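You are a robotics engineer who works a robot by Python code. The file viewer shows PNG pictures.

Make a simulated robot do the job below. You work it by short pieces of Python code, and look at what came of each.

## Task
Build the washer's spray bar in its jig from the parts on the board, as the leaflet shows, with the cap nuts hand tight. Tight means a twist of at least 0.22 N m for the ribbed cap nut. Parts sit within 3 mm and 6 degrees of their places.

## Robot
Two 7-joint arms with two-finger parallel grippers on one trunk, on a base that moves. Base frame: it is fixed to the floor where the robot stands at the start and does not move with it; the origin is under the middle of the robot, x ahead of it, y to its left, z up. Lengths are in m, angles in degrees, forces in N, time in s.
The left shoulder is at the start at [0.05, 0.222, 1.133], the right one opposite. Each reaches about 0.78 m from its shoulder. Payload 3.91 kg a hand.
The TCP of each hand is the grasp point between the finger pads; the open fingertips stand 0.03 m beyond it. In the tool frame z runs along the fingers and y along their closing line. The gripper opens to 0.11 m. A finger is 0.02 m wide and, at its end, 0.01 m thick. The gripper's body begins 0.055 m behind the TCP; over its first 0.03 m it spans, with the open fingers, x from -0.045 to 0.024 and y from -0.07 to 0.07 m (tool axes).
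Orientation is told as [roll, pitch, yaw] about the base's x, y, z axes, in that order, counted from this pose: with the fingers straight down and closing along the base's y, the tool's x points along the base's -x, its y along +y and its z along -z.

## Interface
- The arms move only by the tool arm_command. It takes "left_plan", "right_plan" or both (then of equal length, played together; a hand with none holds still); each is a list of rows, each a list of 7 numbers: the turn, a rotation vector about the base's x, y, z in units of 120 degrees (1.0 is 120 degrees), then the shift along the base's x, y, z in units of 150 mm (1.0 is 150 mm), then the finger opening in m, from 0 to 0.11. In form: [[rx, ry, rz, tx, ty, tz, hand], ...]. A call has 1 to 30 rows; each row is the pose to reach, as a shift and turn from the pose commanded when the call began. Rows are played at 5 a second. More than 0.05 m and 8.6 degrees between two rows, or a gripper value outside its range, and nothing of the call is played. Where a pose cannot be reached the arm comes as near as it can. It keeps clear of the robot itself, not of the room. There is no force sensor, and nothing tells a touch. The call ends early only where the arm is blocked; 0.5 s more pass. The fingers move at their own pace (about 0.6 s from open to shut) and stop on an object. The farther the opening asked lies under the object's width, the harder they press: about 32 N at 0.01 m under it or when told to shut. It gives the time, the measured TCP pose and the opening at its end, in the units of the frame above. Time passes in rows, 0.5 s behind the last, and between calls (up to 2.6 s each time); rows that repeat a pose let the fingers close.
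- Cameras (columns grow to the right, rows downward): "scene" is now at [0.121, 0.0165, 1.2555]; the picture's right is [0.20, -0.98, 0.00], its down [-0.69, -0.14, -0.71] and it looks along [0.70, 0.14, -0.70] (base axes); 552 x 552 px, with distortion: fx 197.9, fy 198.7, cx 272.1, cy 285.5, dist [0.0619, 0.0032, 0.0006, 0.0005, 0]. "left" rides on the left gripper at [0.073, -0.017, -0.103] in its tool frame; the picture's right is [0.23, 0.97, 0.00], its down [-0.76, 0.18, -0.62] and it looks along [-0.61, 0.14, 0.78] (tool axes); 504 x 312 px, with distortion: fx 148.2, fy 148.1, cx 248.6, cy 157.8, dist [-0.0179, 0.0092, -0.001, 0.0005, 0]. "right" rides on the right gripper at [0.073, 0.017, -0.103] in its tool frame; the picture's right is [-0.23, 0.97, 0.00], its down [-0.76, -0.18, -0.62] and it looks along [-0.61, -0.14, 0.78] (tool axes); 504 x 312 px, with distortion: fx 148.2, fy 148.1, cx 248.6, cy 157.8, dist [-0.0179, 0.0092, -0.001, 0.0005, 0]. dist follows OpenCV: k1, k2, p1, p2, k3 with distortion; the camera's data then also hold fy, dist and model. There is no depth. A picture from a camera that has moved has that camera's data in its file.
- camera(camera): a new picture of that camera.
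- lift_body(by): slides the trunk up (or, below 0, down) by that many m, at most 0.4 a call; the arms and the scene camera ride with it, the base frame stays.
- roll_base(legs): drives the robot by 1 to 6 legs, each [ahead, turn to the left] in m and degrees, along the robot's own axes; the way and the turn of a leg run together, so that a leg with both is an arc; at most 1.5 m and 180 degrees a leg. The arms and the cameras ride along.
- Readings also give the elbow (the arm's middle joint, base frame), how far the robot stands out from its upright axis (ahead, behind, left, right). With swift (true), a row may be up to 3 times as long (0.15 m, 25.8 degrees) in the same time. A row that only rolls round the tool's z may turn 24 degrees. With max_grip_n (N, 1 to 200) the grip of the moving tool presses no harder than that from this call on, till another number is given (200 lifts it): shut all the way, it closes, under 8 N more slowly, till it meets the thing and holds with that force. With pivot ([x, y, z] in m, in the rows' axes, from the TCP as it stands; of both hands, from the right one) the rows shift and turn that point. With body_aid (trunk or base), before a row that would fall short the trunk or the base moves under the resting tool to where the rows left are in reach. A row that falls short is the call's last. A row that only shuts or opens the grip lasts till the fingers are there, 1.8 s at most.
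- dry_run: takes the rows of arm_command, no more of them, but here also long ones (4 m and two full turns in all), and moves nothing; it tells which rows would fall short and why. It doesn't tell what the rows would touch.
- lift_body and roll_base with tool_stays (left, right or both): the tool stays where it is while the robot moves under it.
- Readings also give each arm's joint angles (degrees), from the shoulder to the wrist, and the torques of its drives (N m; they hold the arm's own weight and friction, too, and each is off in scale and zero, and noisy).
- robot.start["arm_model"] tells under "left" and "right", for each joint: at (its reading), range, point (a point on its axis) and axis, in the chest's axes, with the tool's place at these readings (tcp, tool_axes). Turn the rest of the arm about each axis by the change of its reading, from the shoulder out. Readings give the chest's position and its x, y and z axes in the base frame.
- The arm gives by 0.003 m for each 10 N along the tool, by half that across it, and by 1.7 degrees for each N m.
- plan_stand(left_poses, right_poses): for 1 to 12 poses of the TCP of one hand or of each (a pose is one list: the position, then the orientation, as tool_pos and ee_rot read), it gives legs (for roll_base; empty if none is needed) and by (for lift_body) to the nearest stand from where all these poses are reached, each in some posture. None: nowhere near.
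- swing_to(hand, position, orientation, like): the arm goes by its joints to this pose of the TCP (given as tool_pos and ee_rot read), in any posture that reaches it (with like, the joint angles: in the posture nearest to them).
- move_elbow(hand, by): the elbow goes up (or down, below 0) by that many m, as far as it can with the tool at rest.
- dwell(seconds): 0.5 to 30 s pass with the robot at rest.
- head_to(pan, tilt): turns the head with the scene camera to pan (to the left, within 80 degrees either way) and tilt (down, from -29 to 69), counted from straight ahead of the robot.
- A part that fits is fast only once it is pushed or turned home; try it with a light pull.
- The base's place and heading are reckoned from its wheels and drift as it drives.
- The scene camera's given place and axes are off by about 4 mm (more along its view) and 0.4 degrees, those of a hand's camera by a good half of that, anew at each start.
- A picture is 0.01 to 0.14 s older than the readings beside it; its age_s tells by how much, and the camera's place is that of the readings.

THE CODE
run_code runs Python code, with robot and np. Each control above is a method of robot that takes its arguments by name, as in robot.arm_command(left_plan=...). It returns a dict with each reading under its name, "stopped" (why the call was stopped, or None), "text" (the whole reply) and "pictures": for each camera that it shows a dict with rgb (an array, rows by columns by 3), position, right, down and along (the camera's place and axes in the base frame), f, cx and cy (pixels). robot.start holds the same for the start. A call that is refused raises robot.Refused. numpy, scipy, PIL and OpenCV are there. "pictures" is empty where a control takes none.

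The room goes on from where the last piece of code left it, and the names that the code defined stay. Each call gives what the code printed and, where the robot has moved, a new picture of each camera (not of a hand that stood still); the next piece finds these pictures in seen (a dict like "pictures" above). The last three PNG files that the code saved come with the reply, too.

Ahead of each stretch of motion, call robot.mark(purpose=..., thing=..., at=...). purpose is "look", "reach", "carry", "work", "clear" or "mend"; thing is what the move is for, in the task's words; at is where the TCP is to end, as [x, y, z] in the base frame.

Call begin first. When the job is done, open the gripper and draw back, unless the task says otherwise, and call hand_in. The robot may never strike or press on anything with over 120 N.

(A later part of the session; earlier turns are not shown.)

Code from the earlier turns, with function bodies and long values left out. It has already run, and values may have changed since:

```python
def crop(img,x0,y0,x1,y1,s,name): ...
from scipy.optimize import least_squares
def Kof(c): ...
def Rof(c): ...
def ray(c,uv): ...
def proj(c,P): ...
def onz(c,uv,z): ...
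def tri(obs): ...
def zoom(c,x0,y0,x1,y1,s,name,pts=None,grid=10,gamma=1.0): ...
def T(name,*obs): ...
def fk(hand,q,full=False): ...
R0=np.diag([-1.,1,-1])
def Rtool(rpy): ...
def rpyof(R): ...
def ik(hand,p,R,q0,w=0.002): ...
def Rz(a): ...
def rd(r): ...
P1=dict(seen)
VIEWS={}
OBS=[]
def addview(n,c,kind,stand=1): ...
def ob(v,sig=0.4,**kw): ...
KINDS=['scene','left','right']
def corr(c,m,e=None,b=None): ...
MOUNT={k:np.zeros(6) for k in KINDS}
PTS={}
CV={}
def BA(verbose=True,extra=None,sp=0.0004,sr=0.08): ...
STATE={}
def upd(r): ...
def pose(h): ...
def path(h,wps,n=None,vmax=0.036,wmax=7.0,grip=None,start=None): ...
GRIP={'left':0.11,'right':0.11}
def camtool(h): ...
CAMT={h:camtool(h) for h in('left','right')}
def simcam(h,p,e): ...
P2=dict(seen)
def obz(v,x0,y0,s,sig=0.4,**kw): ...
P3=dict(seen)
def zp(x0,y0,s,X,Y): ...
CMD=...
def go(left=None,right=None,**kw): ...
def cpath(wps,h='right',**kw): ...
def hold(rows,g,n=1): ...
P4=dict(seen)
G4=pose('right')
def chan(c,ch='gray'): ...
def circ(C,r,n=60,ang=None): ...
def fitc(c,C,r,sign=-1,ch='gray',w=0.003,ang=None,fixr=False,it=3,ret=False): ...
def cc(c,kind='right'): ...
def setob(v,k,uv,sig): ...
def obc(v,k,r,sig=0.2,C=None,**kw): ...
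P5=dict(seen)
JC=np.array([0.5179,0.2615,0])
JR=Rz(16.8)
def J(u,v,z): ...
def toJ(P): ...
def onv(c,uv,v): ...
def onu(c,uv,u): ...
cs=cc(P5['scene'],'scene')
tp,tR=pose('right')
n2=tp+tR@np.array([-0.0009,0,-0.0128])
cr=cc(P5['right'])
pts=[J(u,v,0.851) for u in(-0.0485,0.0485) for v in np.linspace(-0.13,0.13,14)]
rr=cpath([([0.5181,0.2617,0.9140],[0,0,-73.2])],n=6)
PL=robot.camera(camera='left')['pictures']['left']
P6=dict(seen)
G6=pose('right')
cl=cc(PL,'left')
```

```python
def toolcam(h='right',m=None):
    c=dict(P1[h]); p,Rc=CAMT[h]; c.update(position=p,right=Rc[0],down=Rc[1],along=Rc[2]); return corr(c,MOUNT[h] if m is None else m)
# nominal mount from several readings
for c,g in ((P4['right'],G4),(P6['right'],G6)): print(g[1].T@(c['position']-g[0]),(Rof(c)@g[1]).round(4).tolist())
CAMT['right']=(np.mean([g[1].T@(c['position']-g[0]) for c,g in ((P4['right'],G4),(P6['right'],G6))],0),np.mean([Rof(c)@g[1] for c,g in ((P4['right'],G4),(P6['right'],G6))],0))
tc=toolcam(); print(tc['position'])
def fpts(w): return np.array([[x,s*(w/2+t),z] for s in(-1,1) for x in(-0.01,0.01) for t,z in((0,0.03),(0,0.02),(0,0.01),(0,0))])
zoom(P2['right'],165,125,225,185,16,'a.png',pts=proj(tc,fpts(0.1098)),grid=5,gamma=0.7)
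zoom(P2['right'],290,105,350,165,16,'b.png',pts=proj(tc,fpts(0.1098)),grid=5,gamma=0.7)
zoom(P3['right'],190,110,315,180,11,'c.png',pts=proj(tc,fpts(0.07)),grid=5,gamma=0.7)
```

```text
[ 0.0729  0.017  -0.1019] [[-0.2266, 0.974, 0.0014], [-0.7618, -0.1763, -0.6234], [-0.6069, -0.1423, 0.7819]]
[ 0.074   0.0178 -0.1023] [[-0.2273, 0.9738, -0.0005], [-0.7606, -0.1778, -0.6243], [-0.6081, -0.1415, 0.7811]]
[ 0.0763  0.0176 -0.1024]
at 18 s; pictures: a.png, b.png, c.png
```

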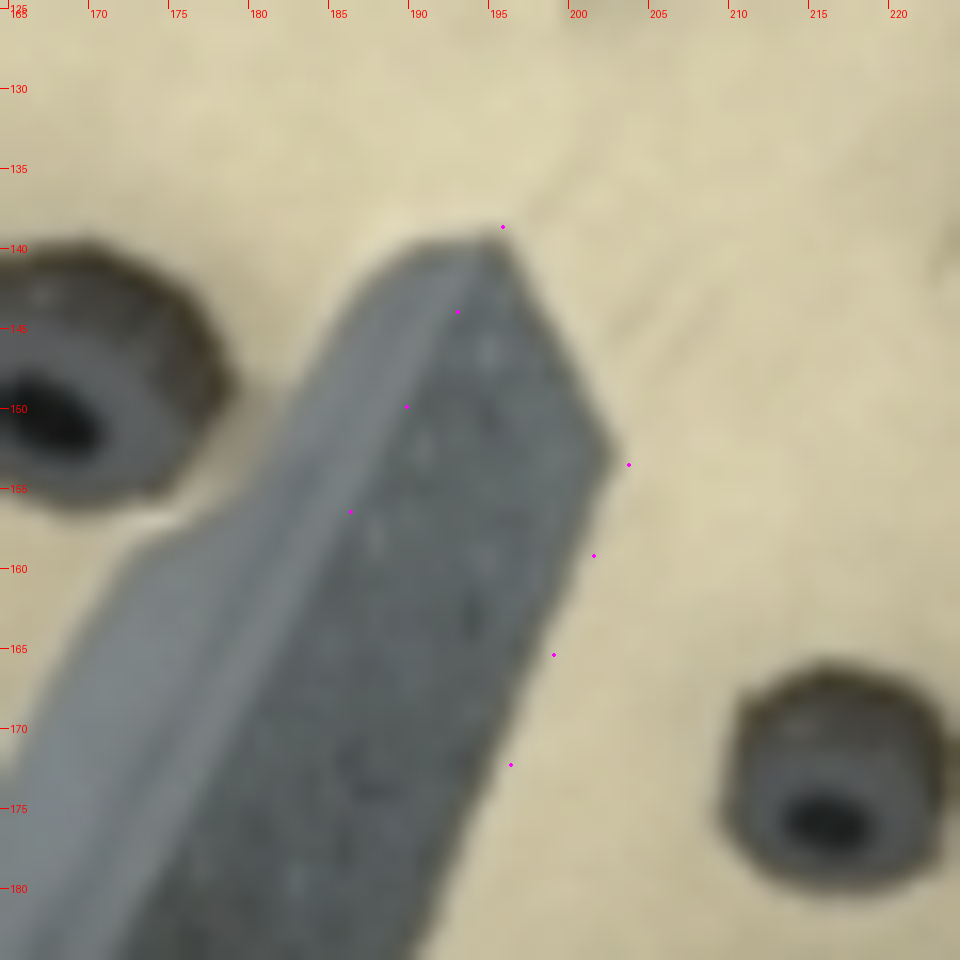

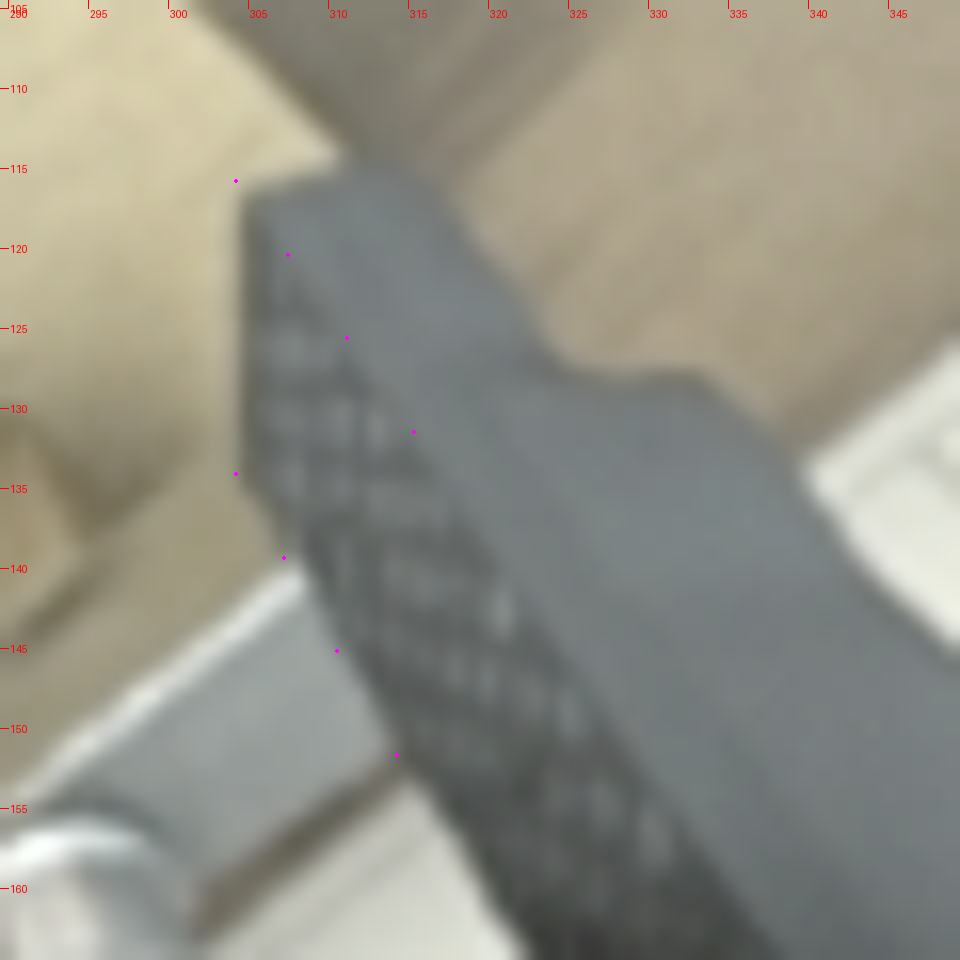

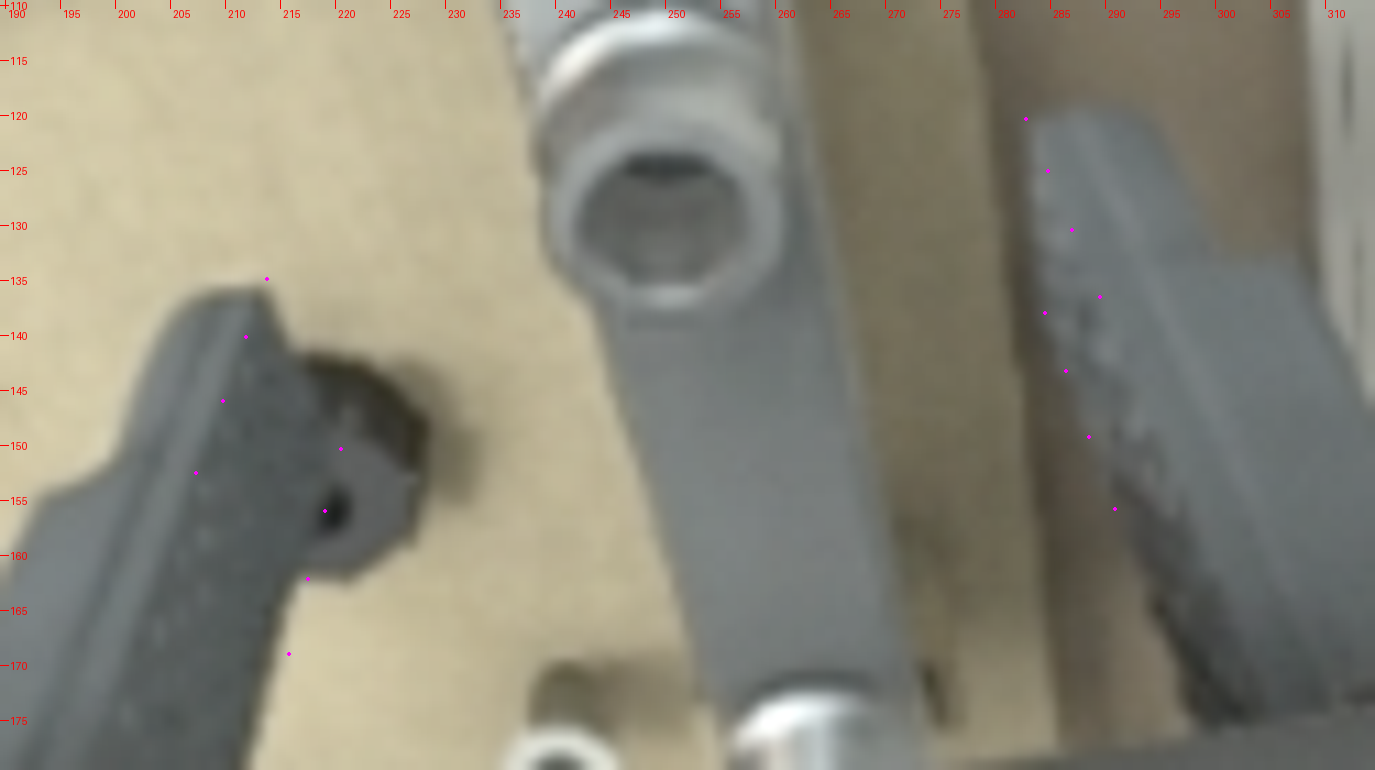

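```python
CAMT['right']=(np.array([0.073,0.017,-0.103]),np.array([[-0.2267,0.974,0],[-0.7617,-0.1773,-0.6232],[-0.607,-0.1413,0.782]]))
FOBS=[((0.0096,-0.0549,0.03),(195.6,139.0)),((-0.0096,-0.0549,0.03),(203.1,152.6)),((0.0096,0.0549,0.03),(304.5,116.5)),((-0.0096,0.0549,0.03),(304.5,134.0)),((0.0096,-0.035,0.03),(213.5,135.5)),((0.0096,0.035,0.03),(282.8,120.4))]
import inspect
def BA(verbose=True,extra=None,sp=0.0004,sr=0.08):
    cnt={}
    for v,k,uv,s in OBS: cnt.setdefault(k,[]).append((v,uv))
    names=[k for k in cnt if len(cnt[k])>1]
    vs=list(VIEWS); nv=len(vs)
    X0=[PTS[k] if k in PTS else tri([(VIEWS[v][0],uv) for v,uv in cnt[k]])[0] for k in names]
    x0=np.r_[np.concatenate([MOUNT[k] for k in KINDS]),np.zeros(3),np.zeros(6*nv),np.ravel(X0)]
    byv={v:[(names.index(k),uv,s) for vv,k,uv,s in OBS if vv==v and k in names] for v in vs}
    byv={v:([a for a,_,_ in b],np.array([u for _,u,_ in b]),np.array([[s] for _,_,s in b])) for v,b in byv.items() if b}
    d=np.radians(1)
    pm=np.array([.003,.003,.005,.3*d,.3*d,.3*d]+[.0018,.0018,.003,.2*d,.2*d,.2*d]*2+[.005,.005,.5*d]+[sp,sp,sp,sr*d,sr*d,sr*d]*nv)
    cache={}
    def cam1(x,i,v):
        a=(x[6*KINDS.index(VIEWS[v][1]):][:6],x[21+6*i:27+6*i],x[18:21] if VIEWS[v][2]==0 else None)
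        key=(v,a[0].tobytes(),a[1].tobytes(),None if a[2] is None else a[2].tobytes())
        if key not in cache: cache[key]=corr(VIEWS[v][0],*a)
        return cache[key]
    def cams(x): return {v:cam1(x,i,v) for i,v in enumerate(vs)}
    def res(x):
        X=x[21+6*nv:].reshape(-1,3); out=[x[:21+6*nv]/pm]; C=cams(x)
        for v,(idx,U,Sg) in byv.items(): out.append(((proj(C[v],X[idx])-U)/Sg).ravel())
        out.append(((proj(toolcam('right',x[12:18]),[a for a,_ in FOBS])-np.array([b for _,b in FOBS]))/0.4).ravel())
        if extra: out.append(np.array(extra(dict(zip(names,X)))))
        return np.concatenate(out)
    s=least_squares(res,x0,x_scale=np.r_[pm,np.full(3*len(names),.002)],loss='soft_l1',f_scale=2,max_nfev=12)
    x=s.x; X=x[21+6*nv:].reshape(-1,3)
    cov=np.linalg.inv(s.jac.T@s.jac); sd=np.sqrt(np.diag(cov))
    for i,k in enumerate(KINDS): MOUNT[k]=x[6*i:6*i+6]
    CV.update(cams(x)); PTS.update(zip(names,X))
    if verbose:
        for i,k in enumerate(KINDS): print(k,(MOUNT[k][:3]*1000).round(1),np.degrees(MOUNT[k][3:]).round(2),'sd',(sd[6*i:6*i+3]*1000).round(1),np.degrees(sd[6*i+3:6*i+6]).round(2))
        print('cost',s.cost,len(s.fun)-len(x))
        for i,k in enumerate(names):
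            if verbose is True or k in verbose: print(k,X[i],(sd[21+6*nv+3*i:][:3]*1000).round(1))
        for v,k,uv,sg in OBS:
            if k in names:
                e=proj(CV[v],PTS[k])[0]-uv
                if np.abs(e).max()>2.2*sg: print('  out',v,k,e.round(1))
BA(['s1','s2','s3','ring','n2','b1','b2','ytip','nutA','nutB','nutC','bFL'])
tc=toolcam(); print(tc['position'],(proj(tc,[a for a,_ in FOBS])-np.array([b for _,b in FOBS])).round(1).tolist())
zoom(P6['right'],205,115,295,185,14,'a.png',pts=proj(tc,np.vstack([fpts(0.0298),circ([-0.001,0,-0.013],0.012,24)])),grid=5,gamma=0.6)
for nm,p in dict(s1=[0.599,0.04,0.895],s2=[0.659,0.011,0.895],s3=[0.724,-0.1855,0.895],nL=J(0,0.1,0.96),nM=J(0,0,0.96),nR=J(0,-0.1,0.96),nutA=[0.566,-0.154,0.88],nutB=[0.616,-0.204,0.88],nutC=[0.684,-0.125,0.88]).items():
    q,e,mg=ik('right',Rz(-25.9)@(np.array(p)-[0.1169,0.0743,1.133]),Rz(-73-25.9)@R0,STATE['right_joint angles']); print(nm,q.round(0),round(e,4))
```

```text
scene [ 5.8 -0.8 -3.8] [0.39 0.24 0.28] sd [1.5 1.6 1. ] [0.17 0.16 0.12]
left [ 0.1 -1.1  4.7] [-0.06  0.06  0.12] sd [1.1 1.2 1.1] [0.14 0.12 0.12]
right [-0.  -3.  -0.8] [-0.23 -0.22 -0.08] sd [0.3 0.4 0.5] [0.13 0.09 0.1 ]
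cost 33.499104250392335 208
bFL [0.4721 0.0733 0.8439] [0.7 0.6 1.3]
nutA [ 0.5666 -0.154   0.8639] [0.6 0.6 1. ]
nutB [ 0.6167 -0.2038  0.8647] [1.3 1.3 1.7]
s1 [0.5993 0.0407 0.8684] [0.5 0.4 0.7]
s2 [0.6592 0.0112 0.8682] [0.5 0.4 0.8]
s3 [ 0.7243 -0.1855  0.8677] [0.8 1.  1.3]
ring [0.5179 0.2615 0.8702] [0.7 0.6 1. ]
n2 [ 0.7444 -0.0429  0.9261] [0.6 0.8 1.3]
nutC [ 0.6841 -0.1254  0.8657] [1.9 1.8 2.5]
ytip [ 0.5557 -0.0499  0.8687] [0.6 0.5 0.9]
b1 [0.5329 0.0516 0.8691] [0.7 0.5 0.9]
b2 [0.5442 0.0009 0.8688] [0.7 0.4 0.9]
[ 0.0758  0.0176 -0.1018] [[0.1, 0.0], [0.2, 0.8], [-0.1, -0.4], [-0.2, -0.2], [0.1, -0.3], [0.1, 0.2]]
s1 [  91.   56. -100.  109.  -93.   81.  -28.] 0.0
s2 [  91.   57. -100.   97.  -91.   81.  -41.] 0.0
s3 [  91.   75. -101.   80.  -88.   81.  -76.] 0.0
nL [ 96.  -6. -95.  65. -82.  87. -11.] 0.0
nM [ 97.  14. -96.  88. -83.  86.  -8.] 0.0
nR [ 98.  33. -97. 103. -84.  86. -11.] 0.0
nutA [  91.   94. -105.  122.  -97.   79.  -52.] 0.0
nutB [  92.   94. -104.  108.  -94.   79.  -66.] 0.0
nutC [  90.   74. -102.   94.  -91.   78.  -61.] 0.0
at 18 s; pictures: a.png
```

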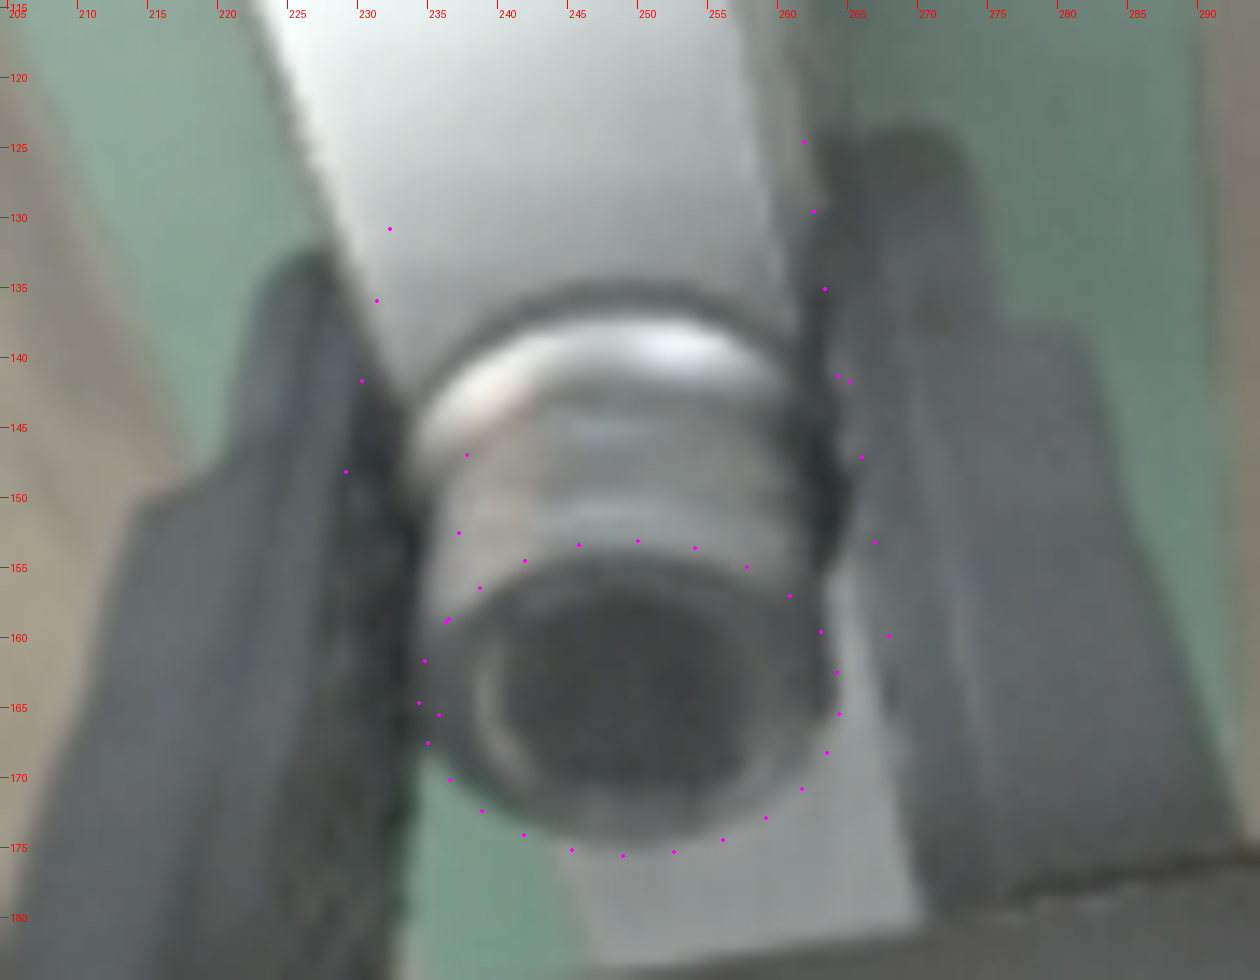

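```python
robot.mark(purpose='clear',thing='spray bar',at=[0.518,0.2617,0.99])
GRIP['right']=0.048
up=cpath([([0.518,0.2617,0.99],[0,0,-73.2])],n=5)
rr=[[0,0,0,0,0,0.003/0.15,0.048],[0,0,0,0,0,0.0035/0.15,0.048]]+up
r=go(right=rr); PL=robot.camera(camera='left')['pictures']['left']; zoom(PL,60,20,220,120,8,'a.png')
```

```text
t 19.9 stopped None R [0.5187, 0.2598, 0.9915] [0.1, 0.1, -73.2] 0.0476 q [97.7, 14.6, -91.1, 87.5, -82.7, 91.1, -8.0] tau [13.71, 0.55, 5.78, -0.87, 0.18, 0.11, 0.1]
  cmd [0.518  0.2617 0.99  ] [  0.    0.  -73.2] meas-cmd mm [ 0.7 -1.9  1.5]
at 20 s; pictures: scene, right, a.png
```

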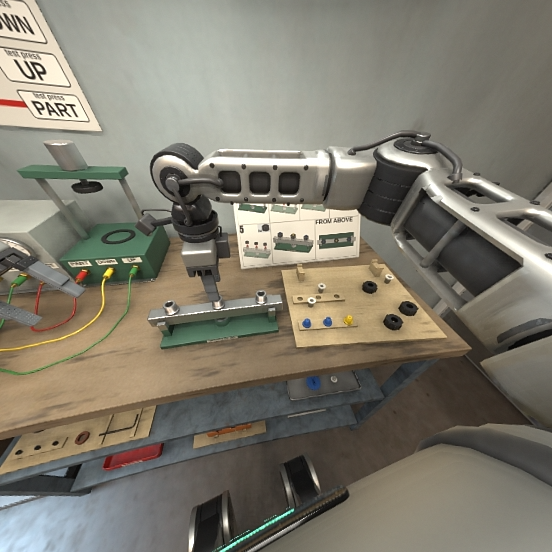

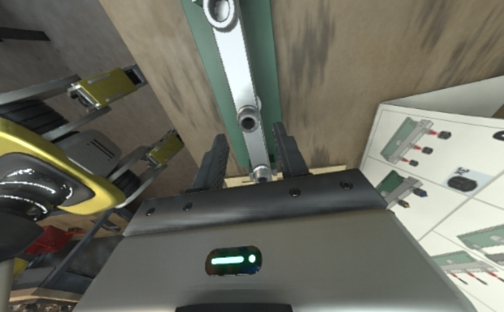

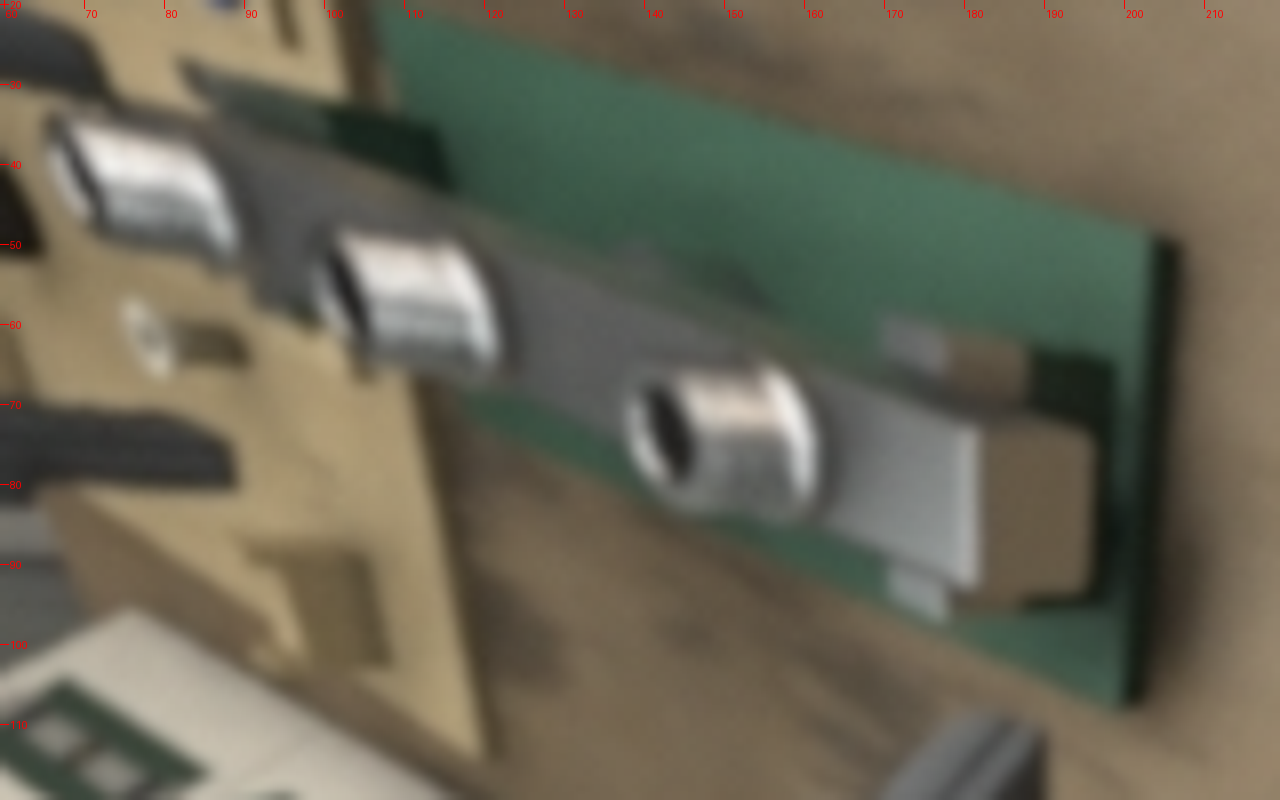

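```python
P7=dict(seen); P7['left']=PL
def toolof(c,h='right'):
    R=Rof(c).T@CAMT[h][1]; u,s,vt=np.linalg.svd(R); R=u@vt; return c['position']-R@CAMT[h][0],R
print(toolof(P7['right'])[0],rpyof(toolof(P7['right'])[1]))
JC=np.array([0.5179,0.2615,0])
c=cc(P7['right']); allp=[]
for k,v in (('L',0.1),('M',0),('R',-0.1)):
    for rad,sg in ((0.008,1),(0.012,-1)):
        try:
            C,rr_,rms,pts=fitc(c,J(0,v,0.929),rad,sign=sg,ret=True,w=0.0025); print(k,toJ(C),rr_,rms); allp.append(circ(C,rr_,24))
        except Exception as e: print(k,e)
zoom(c,190,0,260,50,14,'a.png',pts=proj(c,np.vstack(allp)),grid=5)
zoom(c,225,95,290,185,12,'b.png',pts=proj(c,np.vstack(allp)),grid=5)
zoom(P7['scene'],135,280,295,355,9,'c.png')
```

```text
[0.5197 0.261  0.9904] [  0.1408   0.0699 -73.1308]
L [0.0004 0.0997 0.929 ] 0.008744254351360071 0.03618278755976107
L [0.0001 0.0998 0.929 ] 0.011896849819920565 0.04331953207357893
M [ 0.     -0.0007  0.929 ] 0.007789728661858754 0.12915038003427637
M [ 0.0001 -0.0009  0.929 ] 0.011326408734963028 0.08401921768623057
R [-0.0001 -0.1008  0.929 ] 0.007133881829230366 0.13190015366467875
R [ 0.0001 -0.0986  0.929 ] 0.012369481590906572 0.27813264649073227
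at 20 s; pictures: a.png, b.png, c.png
```

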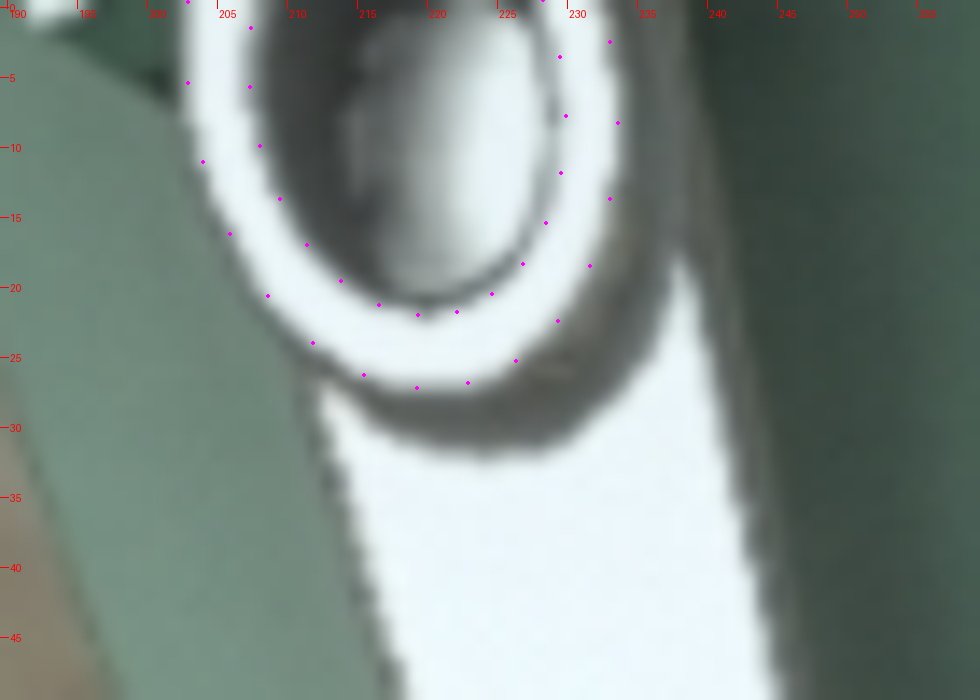

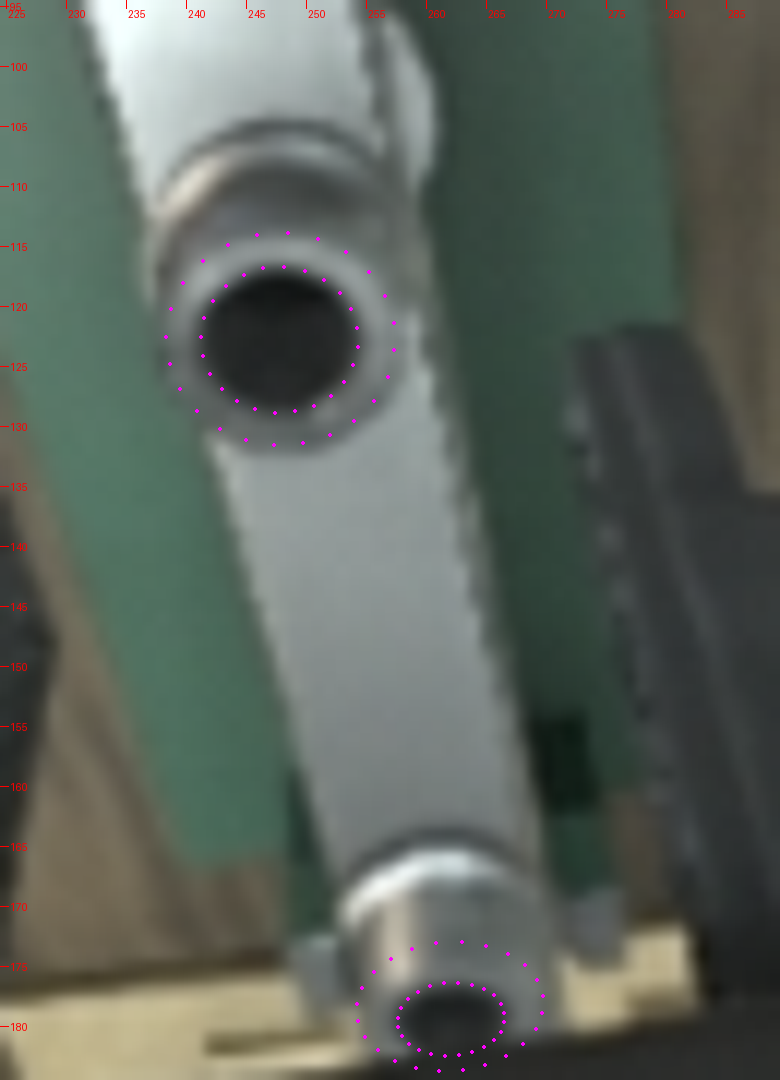

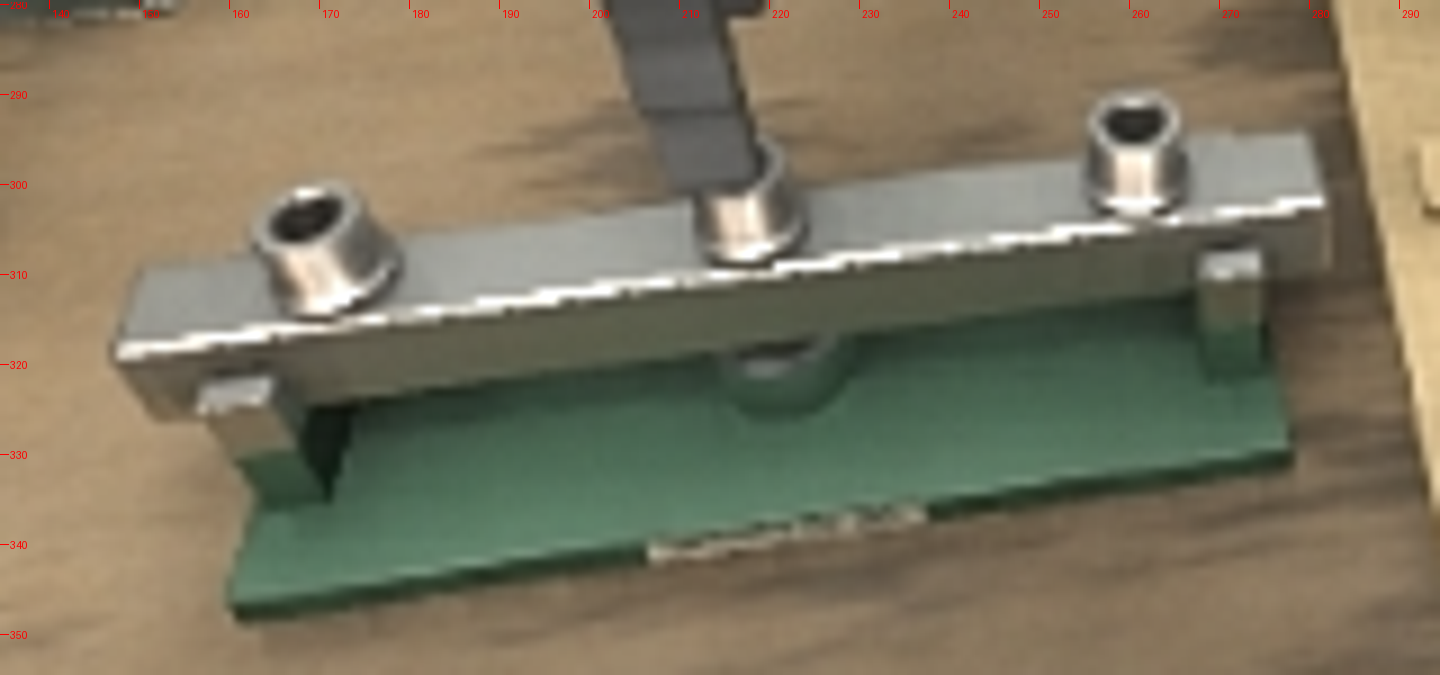

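```python
NIP={'L':J(0.0001,0.0997,0.929),'M':J(0,-0.0006,0.929),'R':J(0,-0.1006,0.929)}
YAW=-73.2
robot.mark(purpose='reach',thing='strainer',at=[0.5993,0.0407,0.892])
s=PTS['s1']
rr=cpath([([0.585,0.08,0.98],[0,0,YAW]),([s[0],s[1],0.94],[0,0,YAW]),([s[0],s[1],0.908],[0,0,YAW])],grip=0.04,vmax=0.034)
r=go(right=rr)
```

```text
t 22.7 stopped None R [0.5985, 0.0401, 0.9096] [0.3, 0.1, -73.1] 0.0409 q [90.1, 56.4, -96.0, 109.4, -92.1, 84.0, -27.8] tau [11.08, 0.78, 5.59, 0.13, 0.03, 0.02, 0.15]
  cmd [0.5993 0.0407 0.908 ] [  0.    0.  -73.2] meas-cmd mm [-0.8 -0.6  1.6]
at 23 s; pictures: scene, right
```

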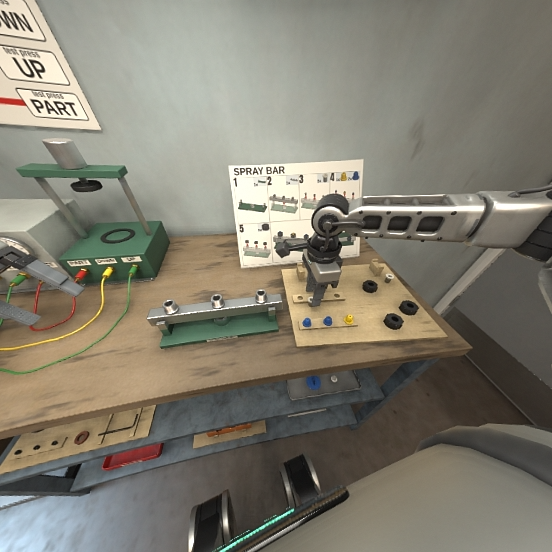

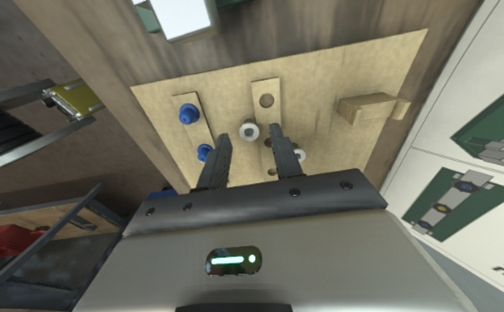

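```python
P8=dict(seen)
def best():
    c=seen['right']; p,R=toolof(c); p2,R2=pose('right'); 
    return p,R,p2,R2
def rel(C,c=None):
    c=seen['right'] if c is None else c
    p,R=toolof(c); return R.T@(np.array(C)-p)
c=cc(P8['right']); p,R=toolof(P8['right']); print('tool',p,rpyof(R))
C,rad,rms=fitc(c,PTS['s1'],0.011,ch='blue'); print(C,rad,rms,'rel',rel(C))
zoom(c,205,100,305,170,12,'a.png',pts=proj(c,np.vstack([circ(C,rad,24),circ(C-[0,0,0.024],0.0065,16)])),grid=5)
zoom(P8['scene'],135,280,295,355,9,'c.png')
```

```text
tool [0.5997 0.0411 0.9093] [  0.2656   0.142  -73.1085]
[0.5994 0.0402 0.8684] 0.010941176396593668 0.06859457690976277 rel [-0.0008 -0.0007  0.0409]
at 23 s; pictures: a.png, c.png
```

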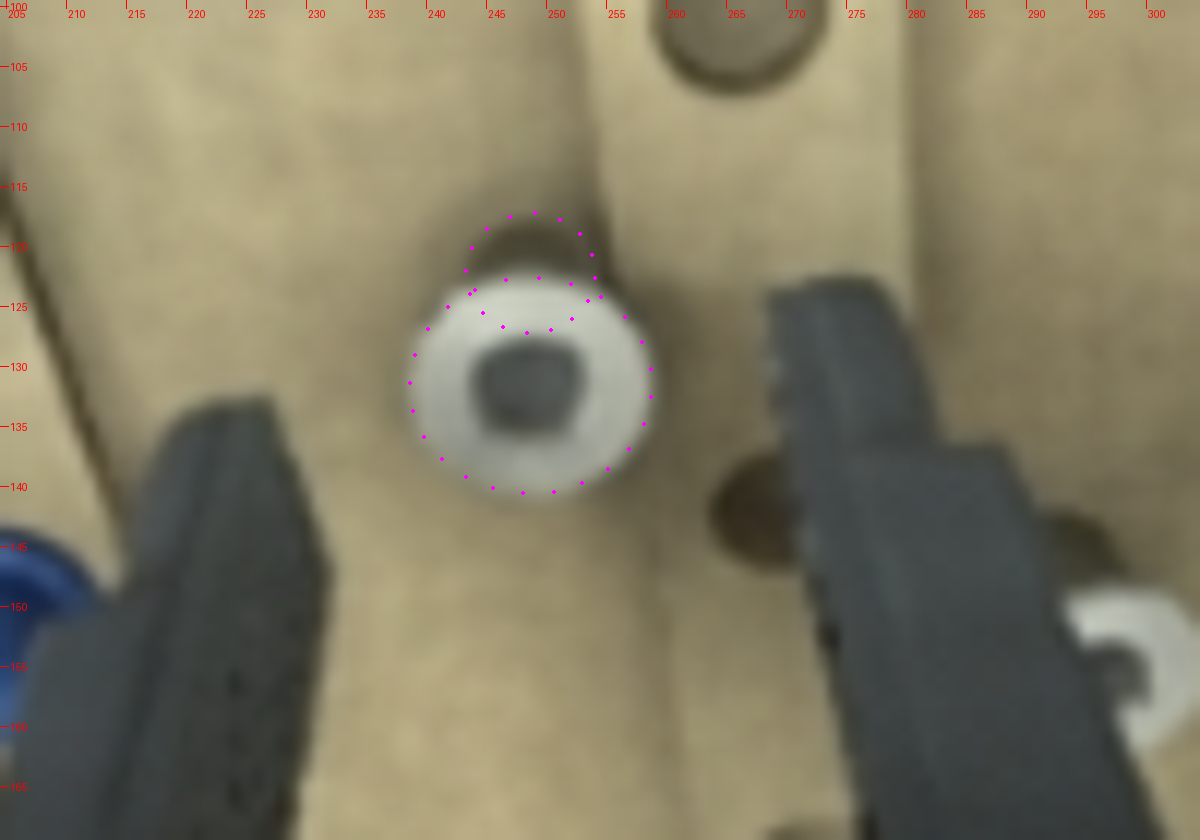

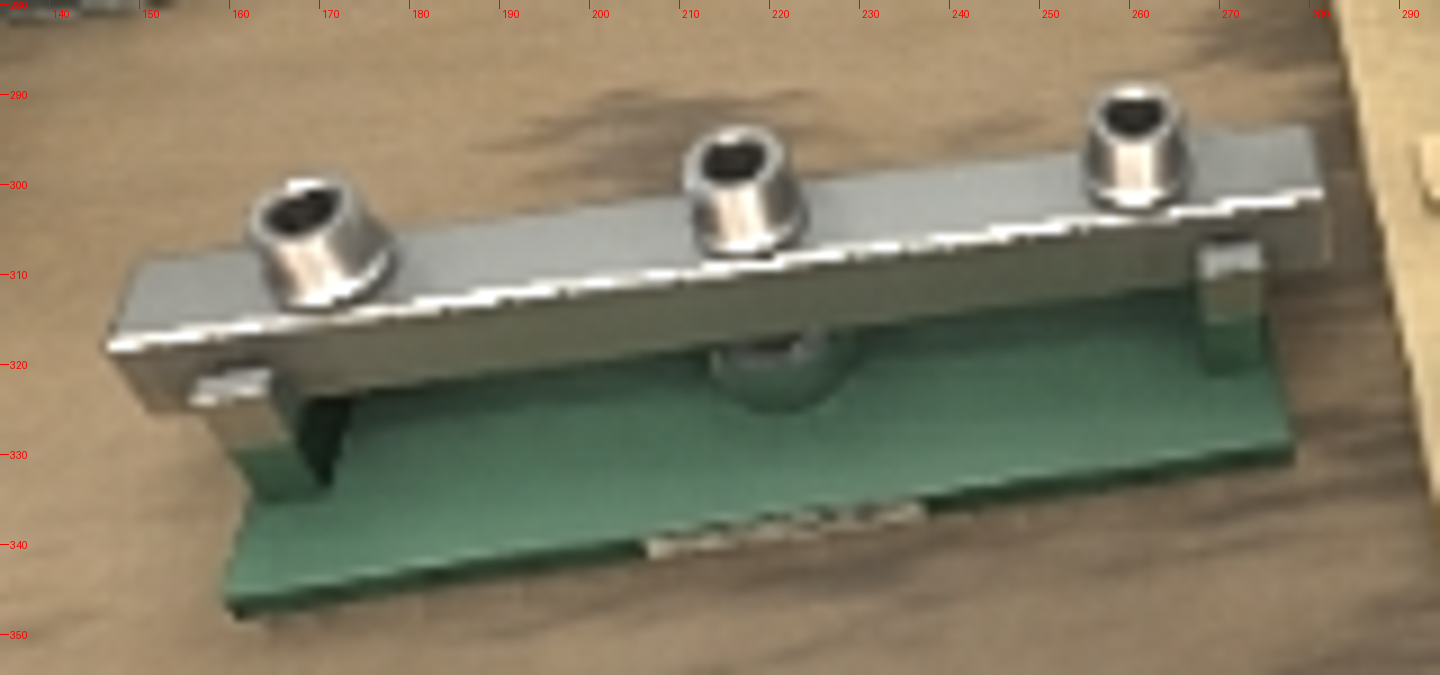

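```python
def step(d,n=3,grip=None,drot=(0,0,0)):
    p,R=CMD['right']; return cpath([(p+np.array(d),rpyof(R)+np.array(drot))],n=n,grip=grip)
rr=hold(step([-0.0003,-0.0009,-0.0172],n=3,grip=0.034),0.034,1); rr=hold(rr,0.0,1)
r=go(right=rr,max_grip_n=7)
```

```text
t 25.2 stopped None R [0.5986, 0.0409, 0.8918] [0.3, 0.0, -73.1] 0.0212 q [88.7, 56.0, -98.2, 109.0, -93.9, 81.2, -27.6] tau [10.53, 1.25, 5.36, -0.16, 0.08, -0.02, 0.08]
  cmd [0.599  0.0398 0.8908] [  0.    0.  -73.2] meas-cmd mm [-0.4  1.1  1. ]
at 25 s; pictures: scene, right
```

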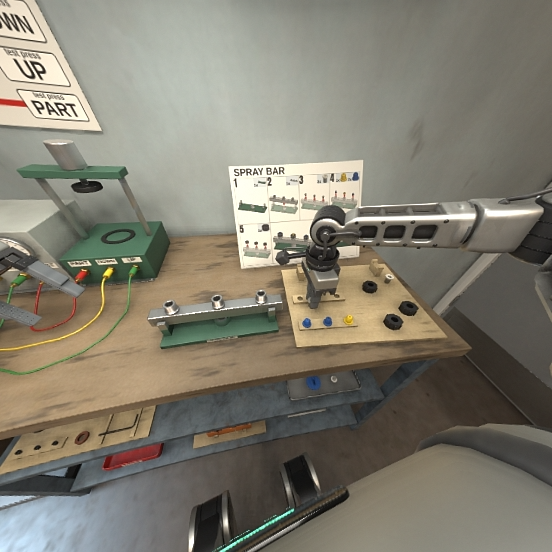

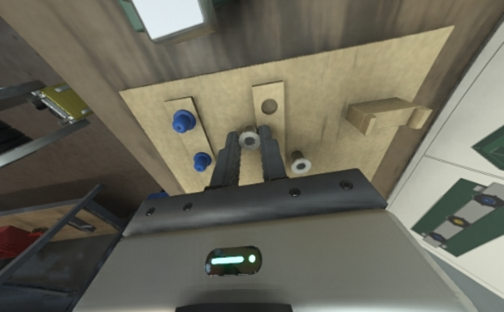

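```python
P9=dict(seen)
c=cc(P9['right']); p,R=toolof(P9['right']); print('tool',p,rpyof(R))
C,rad,rms=fitc(c,PTS['s1'],0.011,ch='blue',w=0.002); print(C,rad,rms,'rel',rel(C))
C2,rad2,rms=fitc(c,PTS['s1'],0.005,sign=1,ch='blue',w=0.002); print(C2,rad2,rms,'rel',rel(C2))
zoom(c,215,110,285,165,16,'a.png',pts=proj(c,np.vstack([circ(C,rad,24),circ(C-[0,0,0.024],0.0065,16)])),grid=5,gamma=0.7)
zoom(c,160,90,330,190,8,'b.png',grid=10)
```

```text
tool [0.598  0.0405 0.8918] [  0.2723   0.1344 -73.1351]
[0.5981 0.0393 0.8684] 0.010844215070033218 0.13190410553543322 rel [-0.0012 -0.0004  0.0235]
[0.5982 0.0396 0.8684] 0.005033676868562317 0.10362334338058737 rel [-0.001  -0.0002  0.0235]
at 25 s; pictures: a.png, b.png
```

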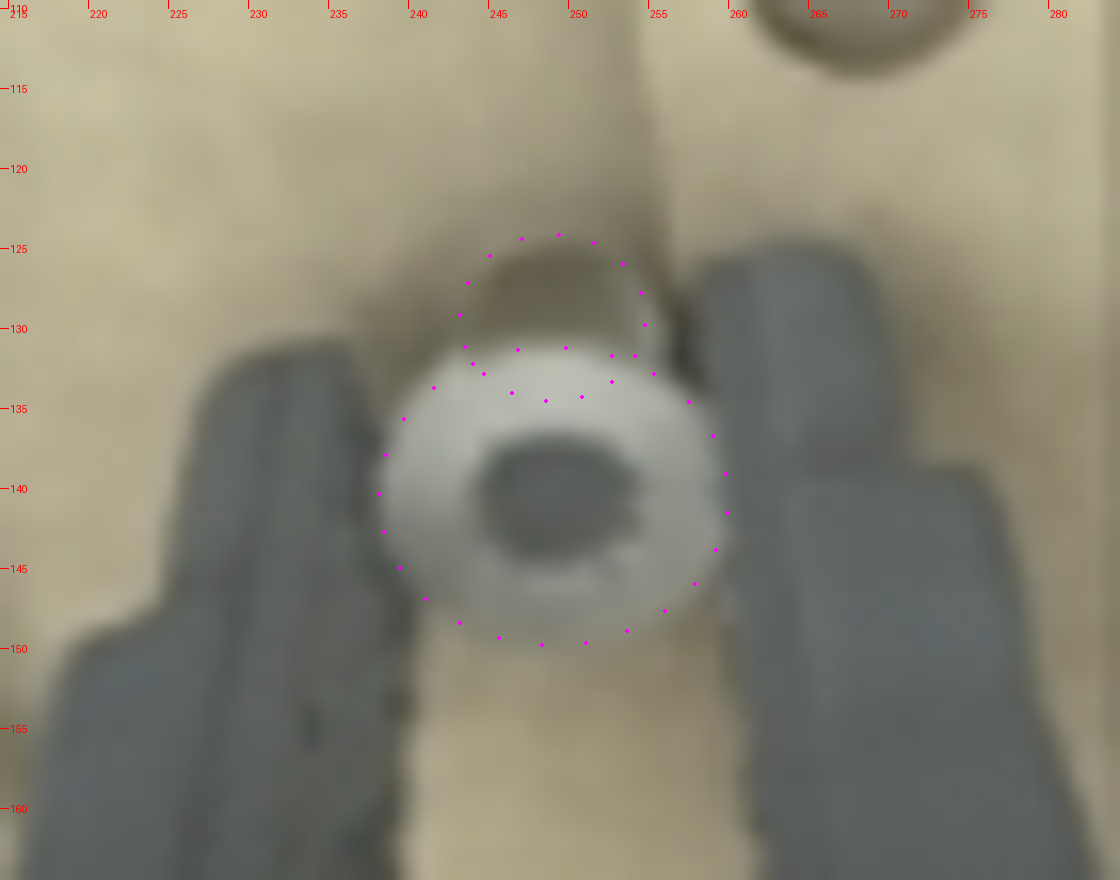

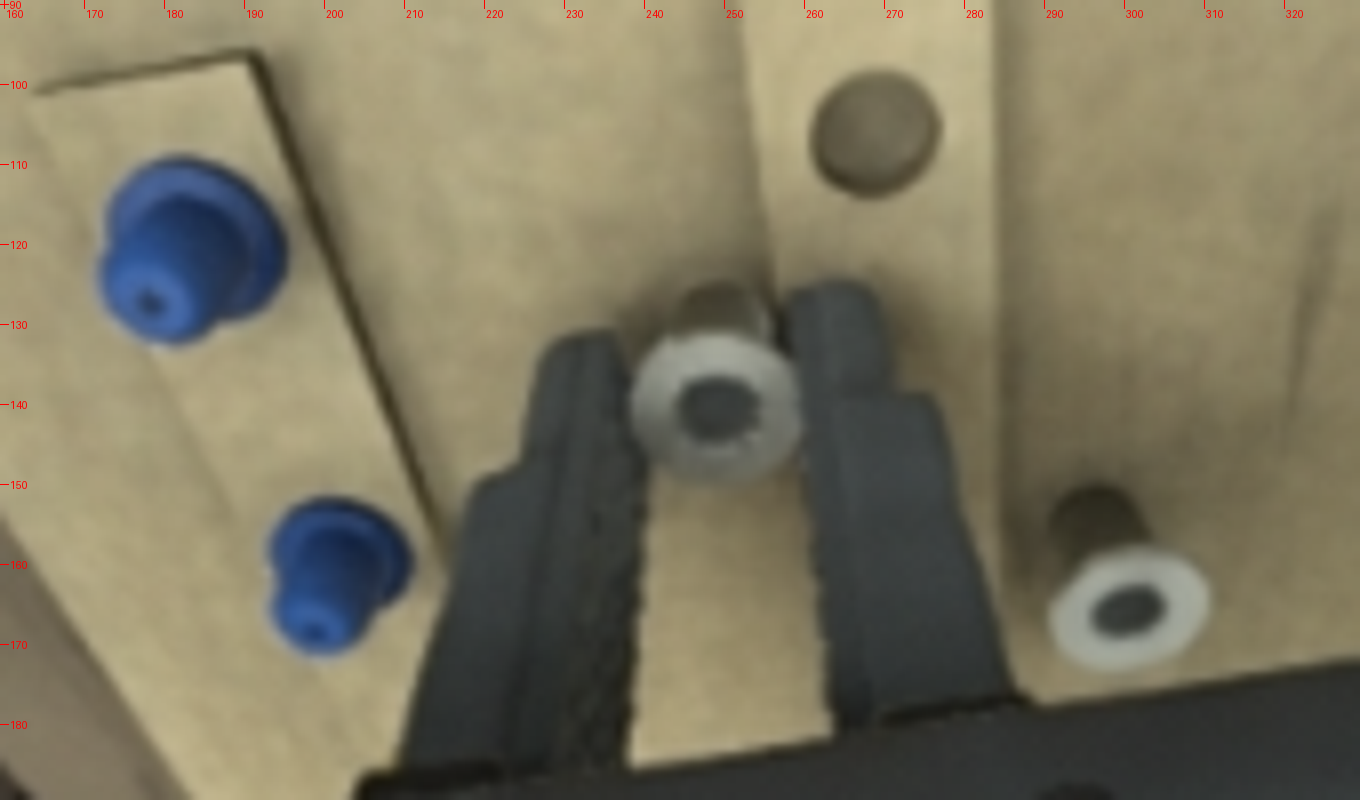

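```python
HELD=np.array([-0.001,-0.0003,0.0235])
def tcp_for(P,held,yaw=None):
    R=Rtool([0,0,YAW if yaw is None else yaw]); return np.array(P)-R@held
t=tcp_for(NIP['L'],HELD); print(t)
robot.mark(purpose='carry',thing='strainer',at=[t[0],t[1],0.9605])
p=CMD['right'][0]
rr=cpath([(p+[0,0,0.035],[0,0,YAW]),([0.575,0.10,1.0],[0,0,YAW]),([t[0]+0.008,t[1]-0.025,1.012],[0,0,YAW]),([t[0],t[1],0.984],[0,0,YAW])],vmax=0.034)
d=robot.dry_run(right_plan=rr); print(len(rr),d['text'])
def L(): return robot.camera(camera='left')['pictures']['left']
if 'every row' in d['text']: r=go(right=rr); PL=L(); zoom(PL,60,20,220,120,8,'a.png')
```

```text
[0.4892 0.358  0.9525]
17 every row is in reach
t 29.0 stopped None R [0.4904, 0.3589, 0.985] [0.3, 0.0, -73.1] 0.0212 q [97.4, -6.1, -91.7, 63.9, -82.6, 90.9, -11.1] tau [13.37, 1.63, 4.76, -0.6, 0.05, -0.07, 0.11]
  cmd [0.4892 0.358  0.984 ] [  0.    0.  -73.2] meas-cmd mm [1.2 0.9 1. ]
at 29 s; pictures: scene, right, a.png
```

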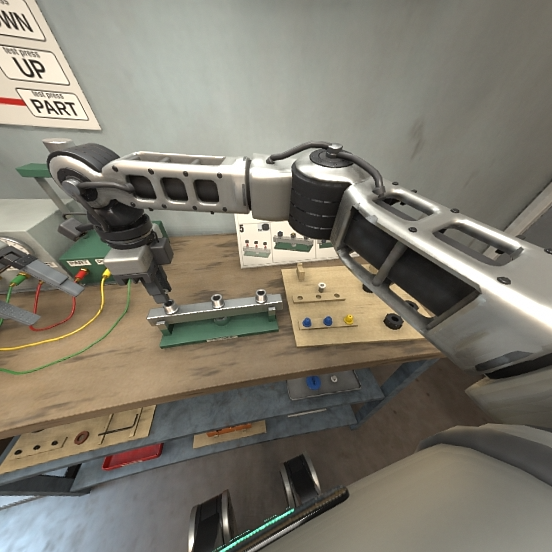

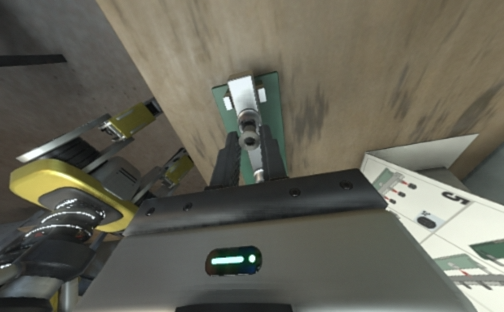

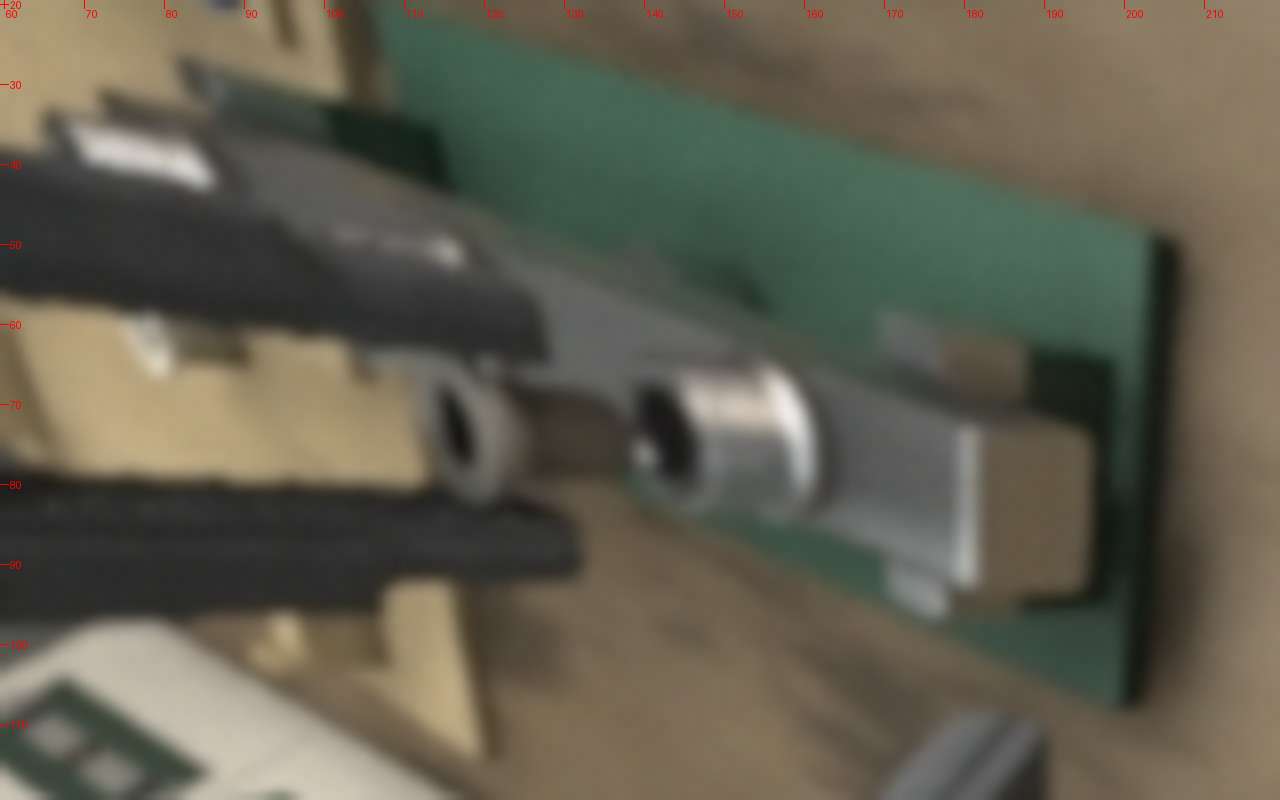

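```python
P10=dict(seen); P10['left']=PL
c=cc(P10['right']); p,R=toolof(P10['right']); print('tool',p,rpyof(R))
F=p+R@HELD; B=p+R@(HELD+[0,0,0.024]); print('flange',toJ(F),'bottom',toJ(B))
pts=np.vstack([circ(F,0.011,24),circ(B,0.006,16),circ(NIP['L'],0.012,24),[J(u,v,0.8957) for u in(-0.0262,-0.018,0.018,0.0262) for v in(0.114,0.130)],[J(u,0.15,0.9065) for u in(-0.015,0.015)]])
zoom(c,205,65,290,160,12,'a.png',pts=proj(c,pts),grid=5,gamma=0.7)
cl=cc(PL,'left')
zoom(cl,105,55,170,95,20,'b.png',pts=proj(cl,np.vstack([circ(F,0.011,16),circ(B,0.006,12),circ(NIP['L'],0.012,16)])),grid=5,gamma=0.7)
```

```text
tool [0.489  0.3598 0.9851] [  0.2325   0.0666 -73.0841]
flange [0.0006 0.1015 0.9616] bottom [0.0007 0.1015 0.9376]
at 29 s; pictures: a.png, b.png
```

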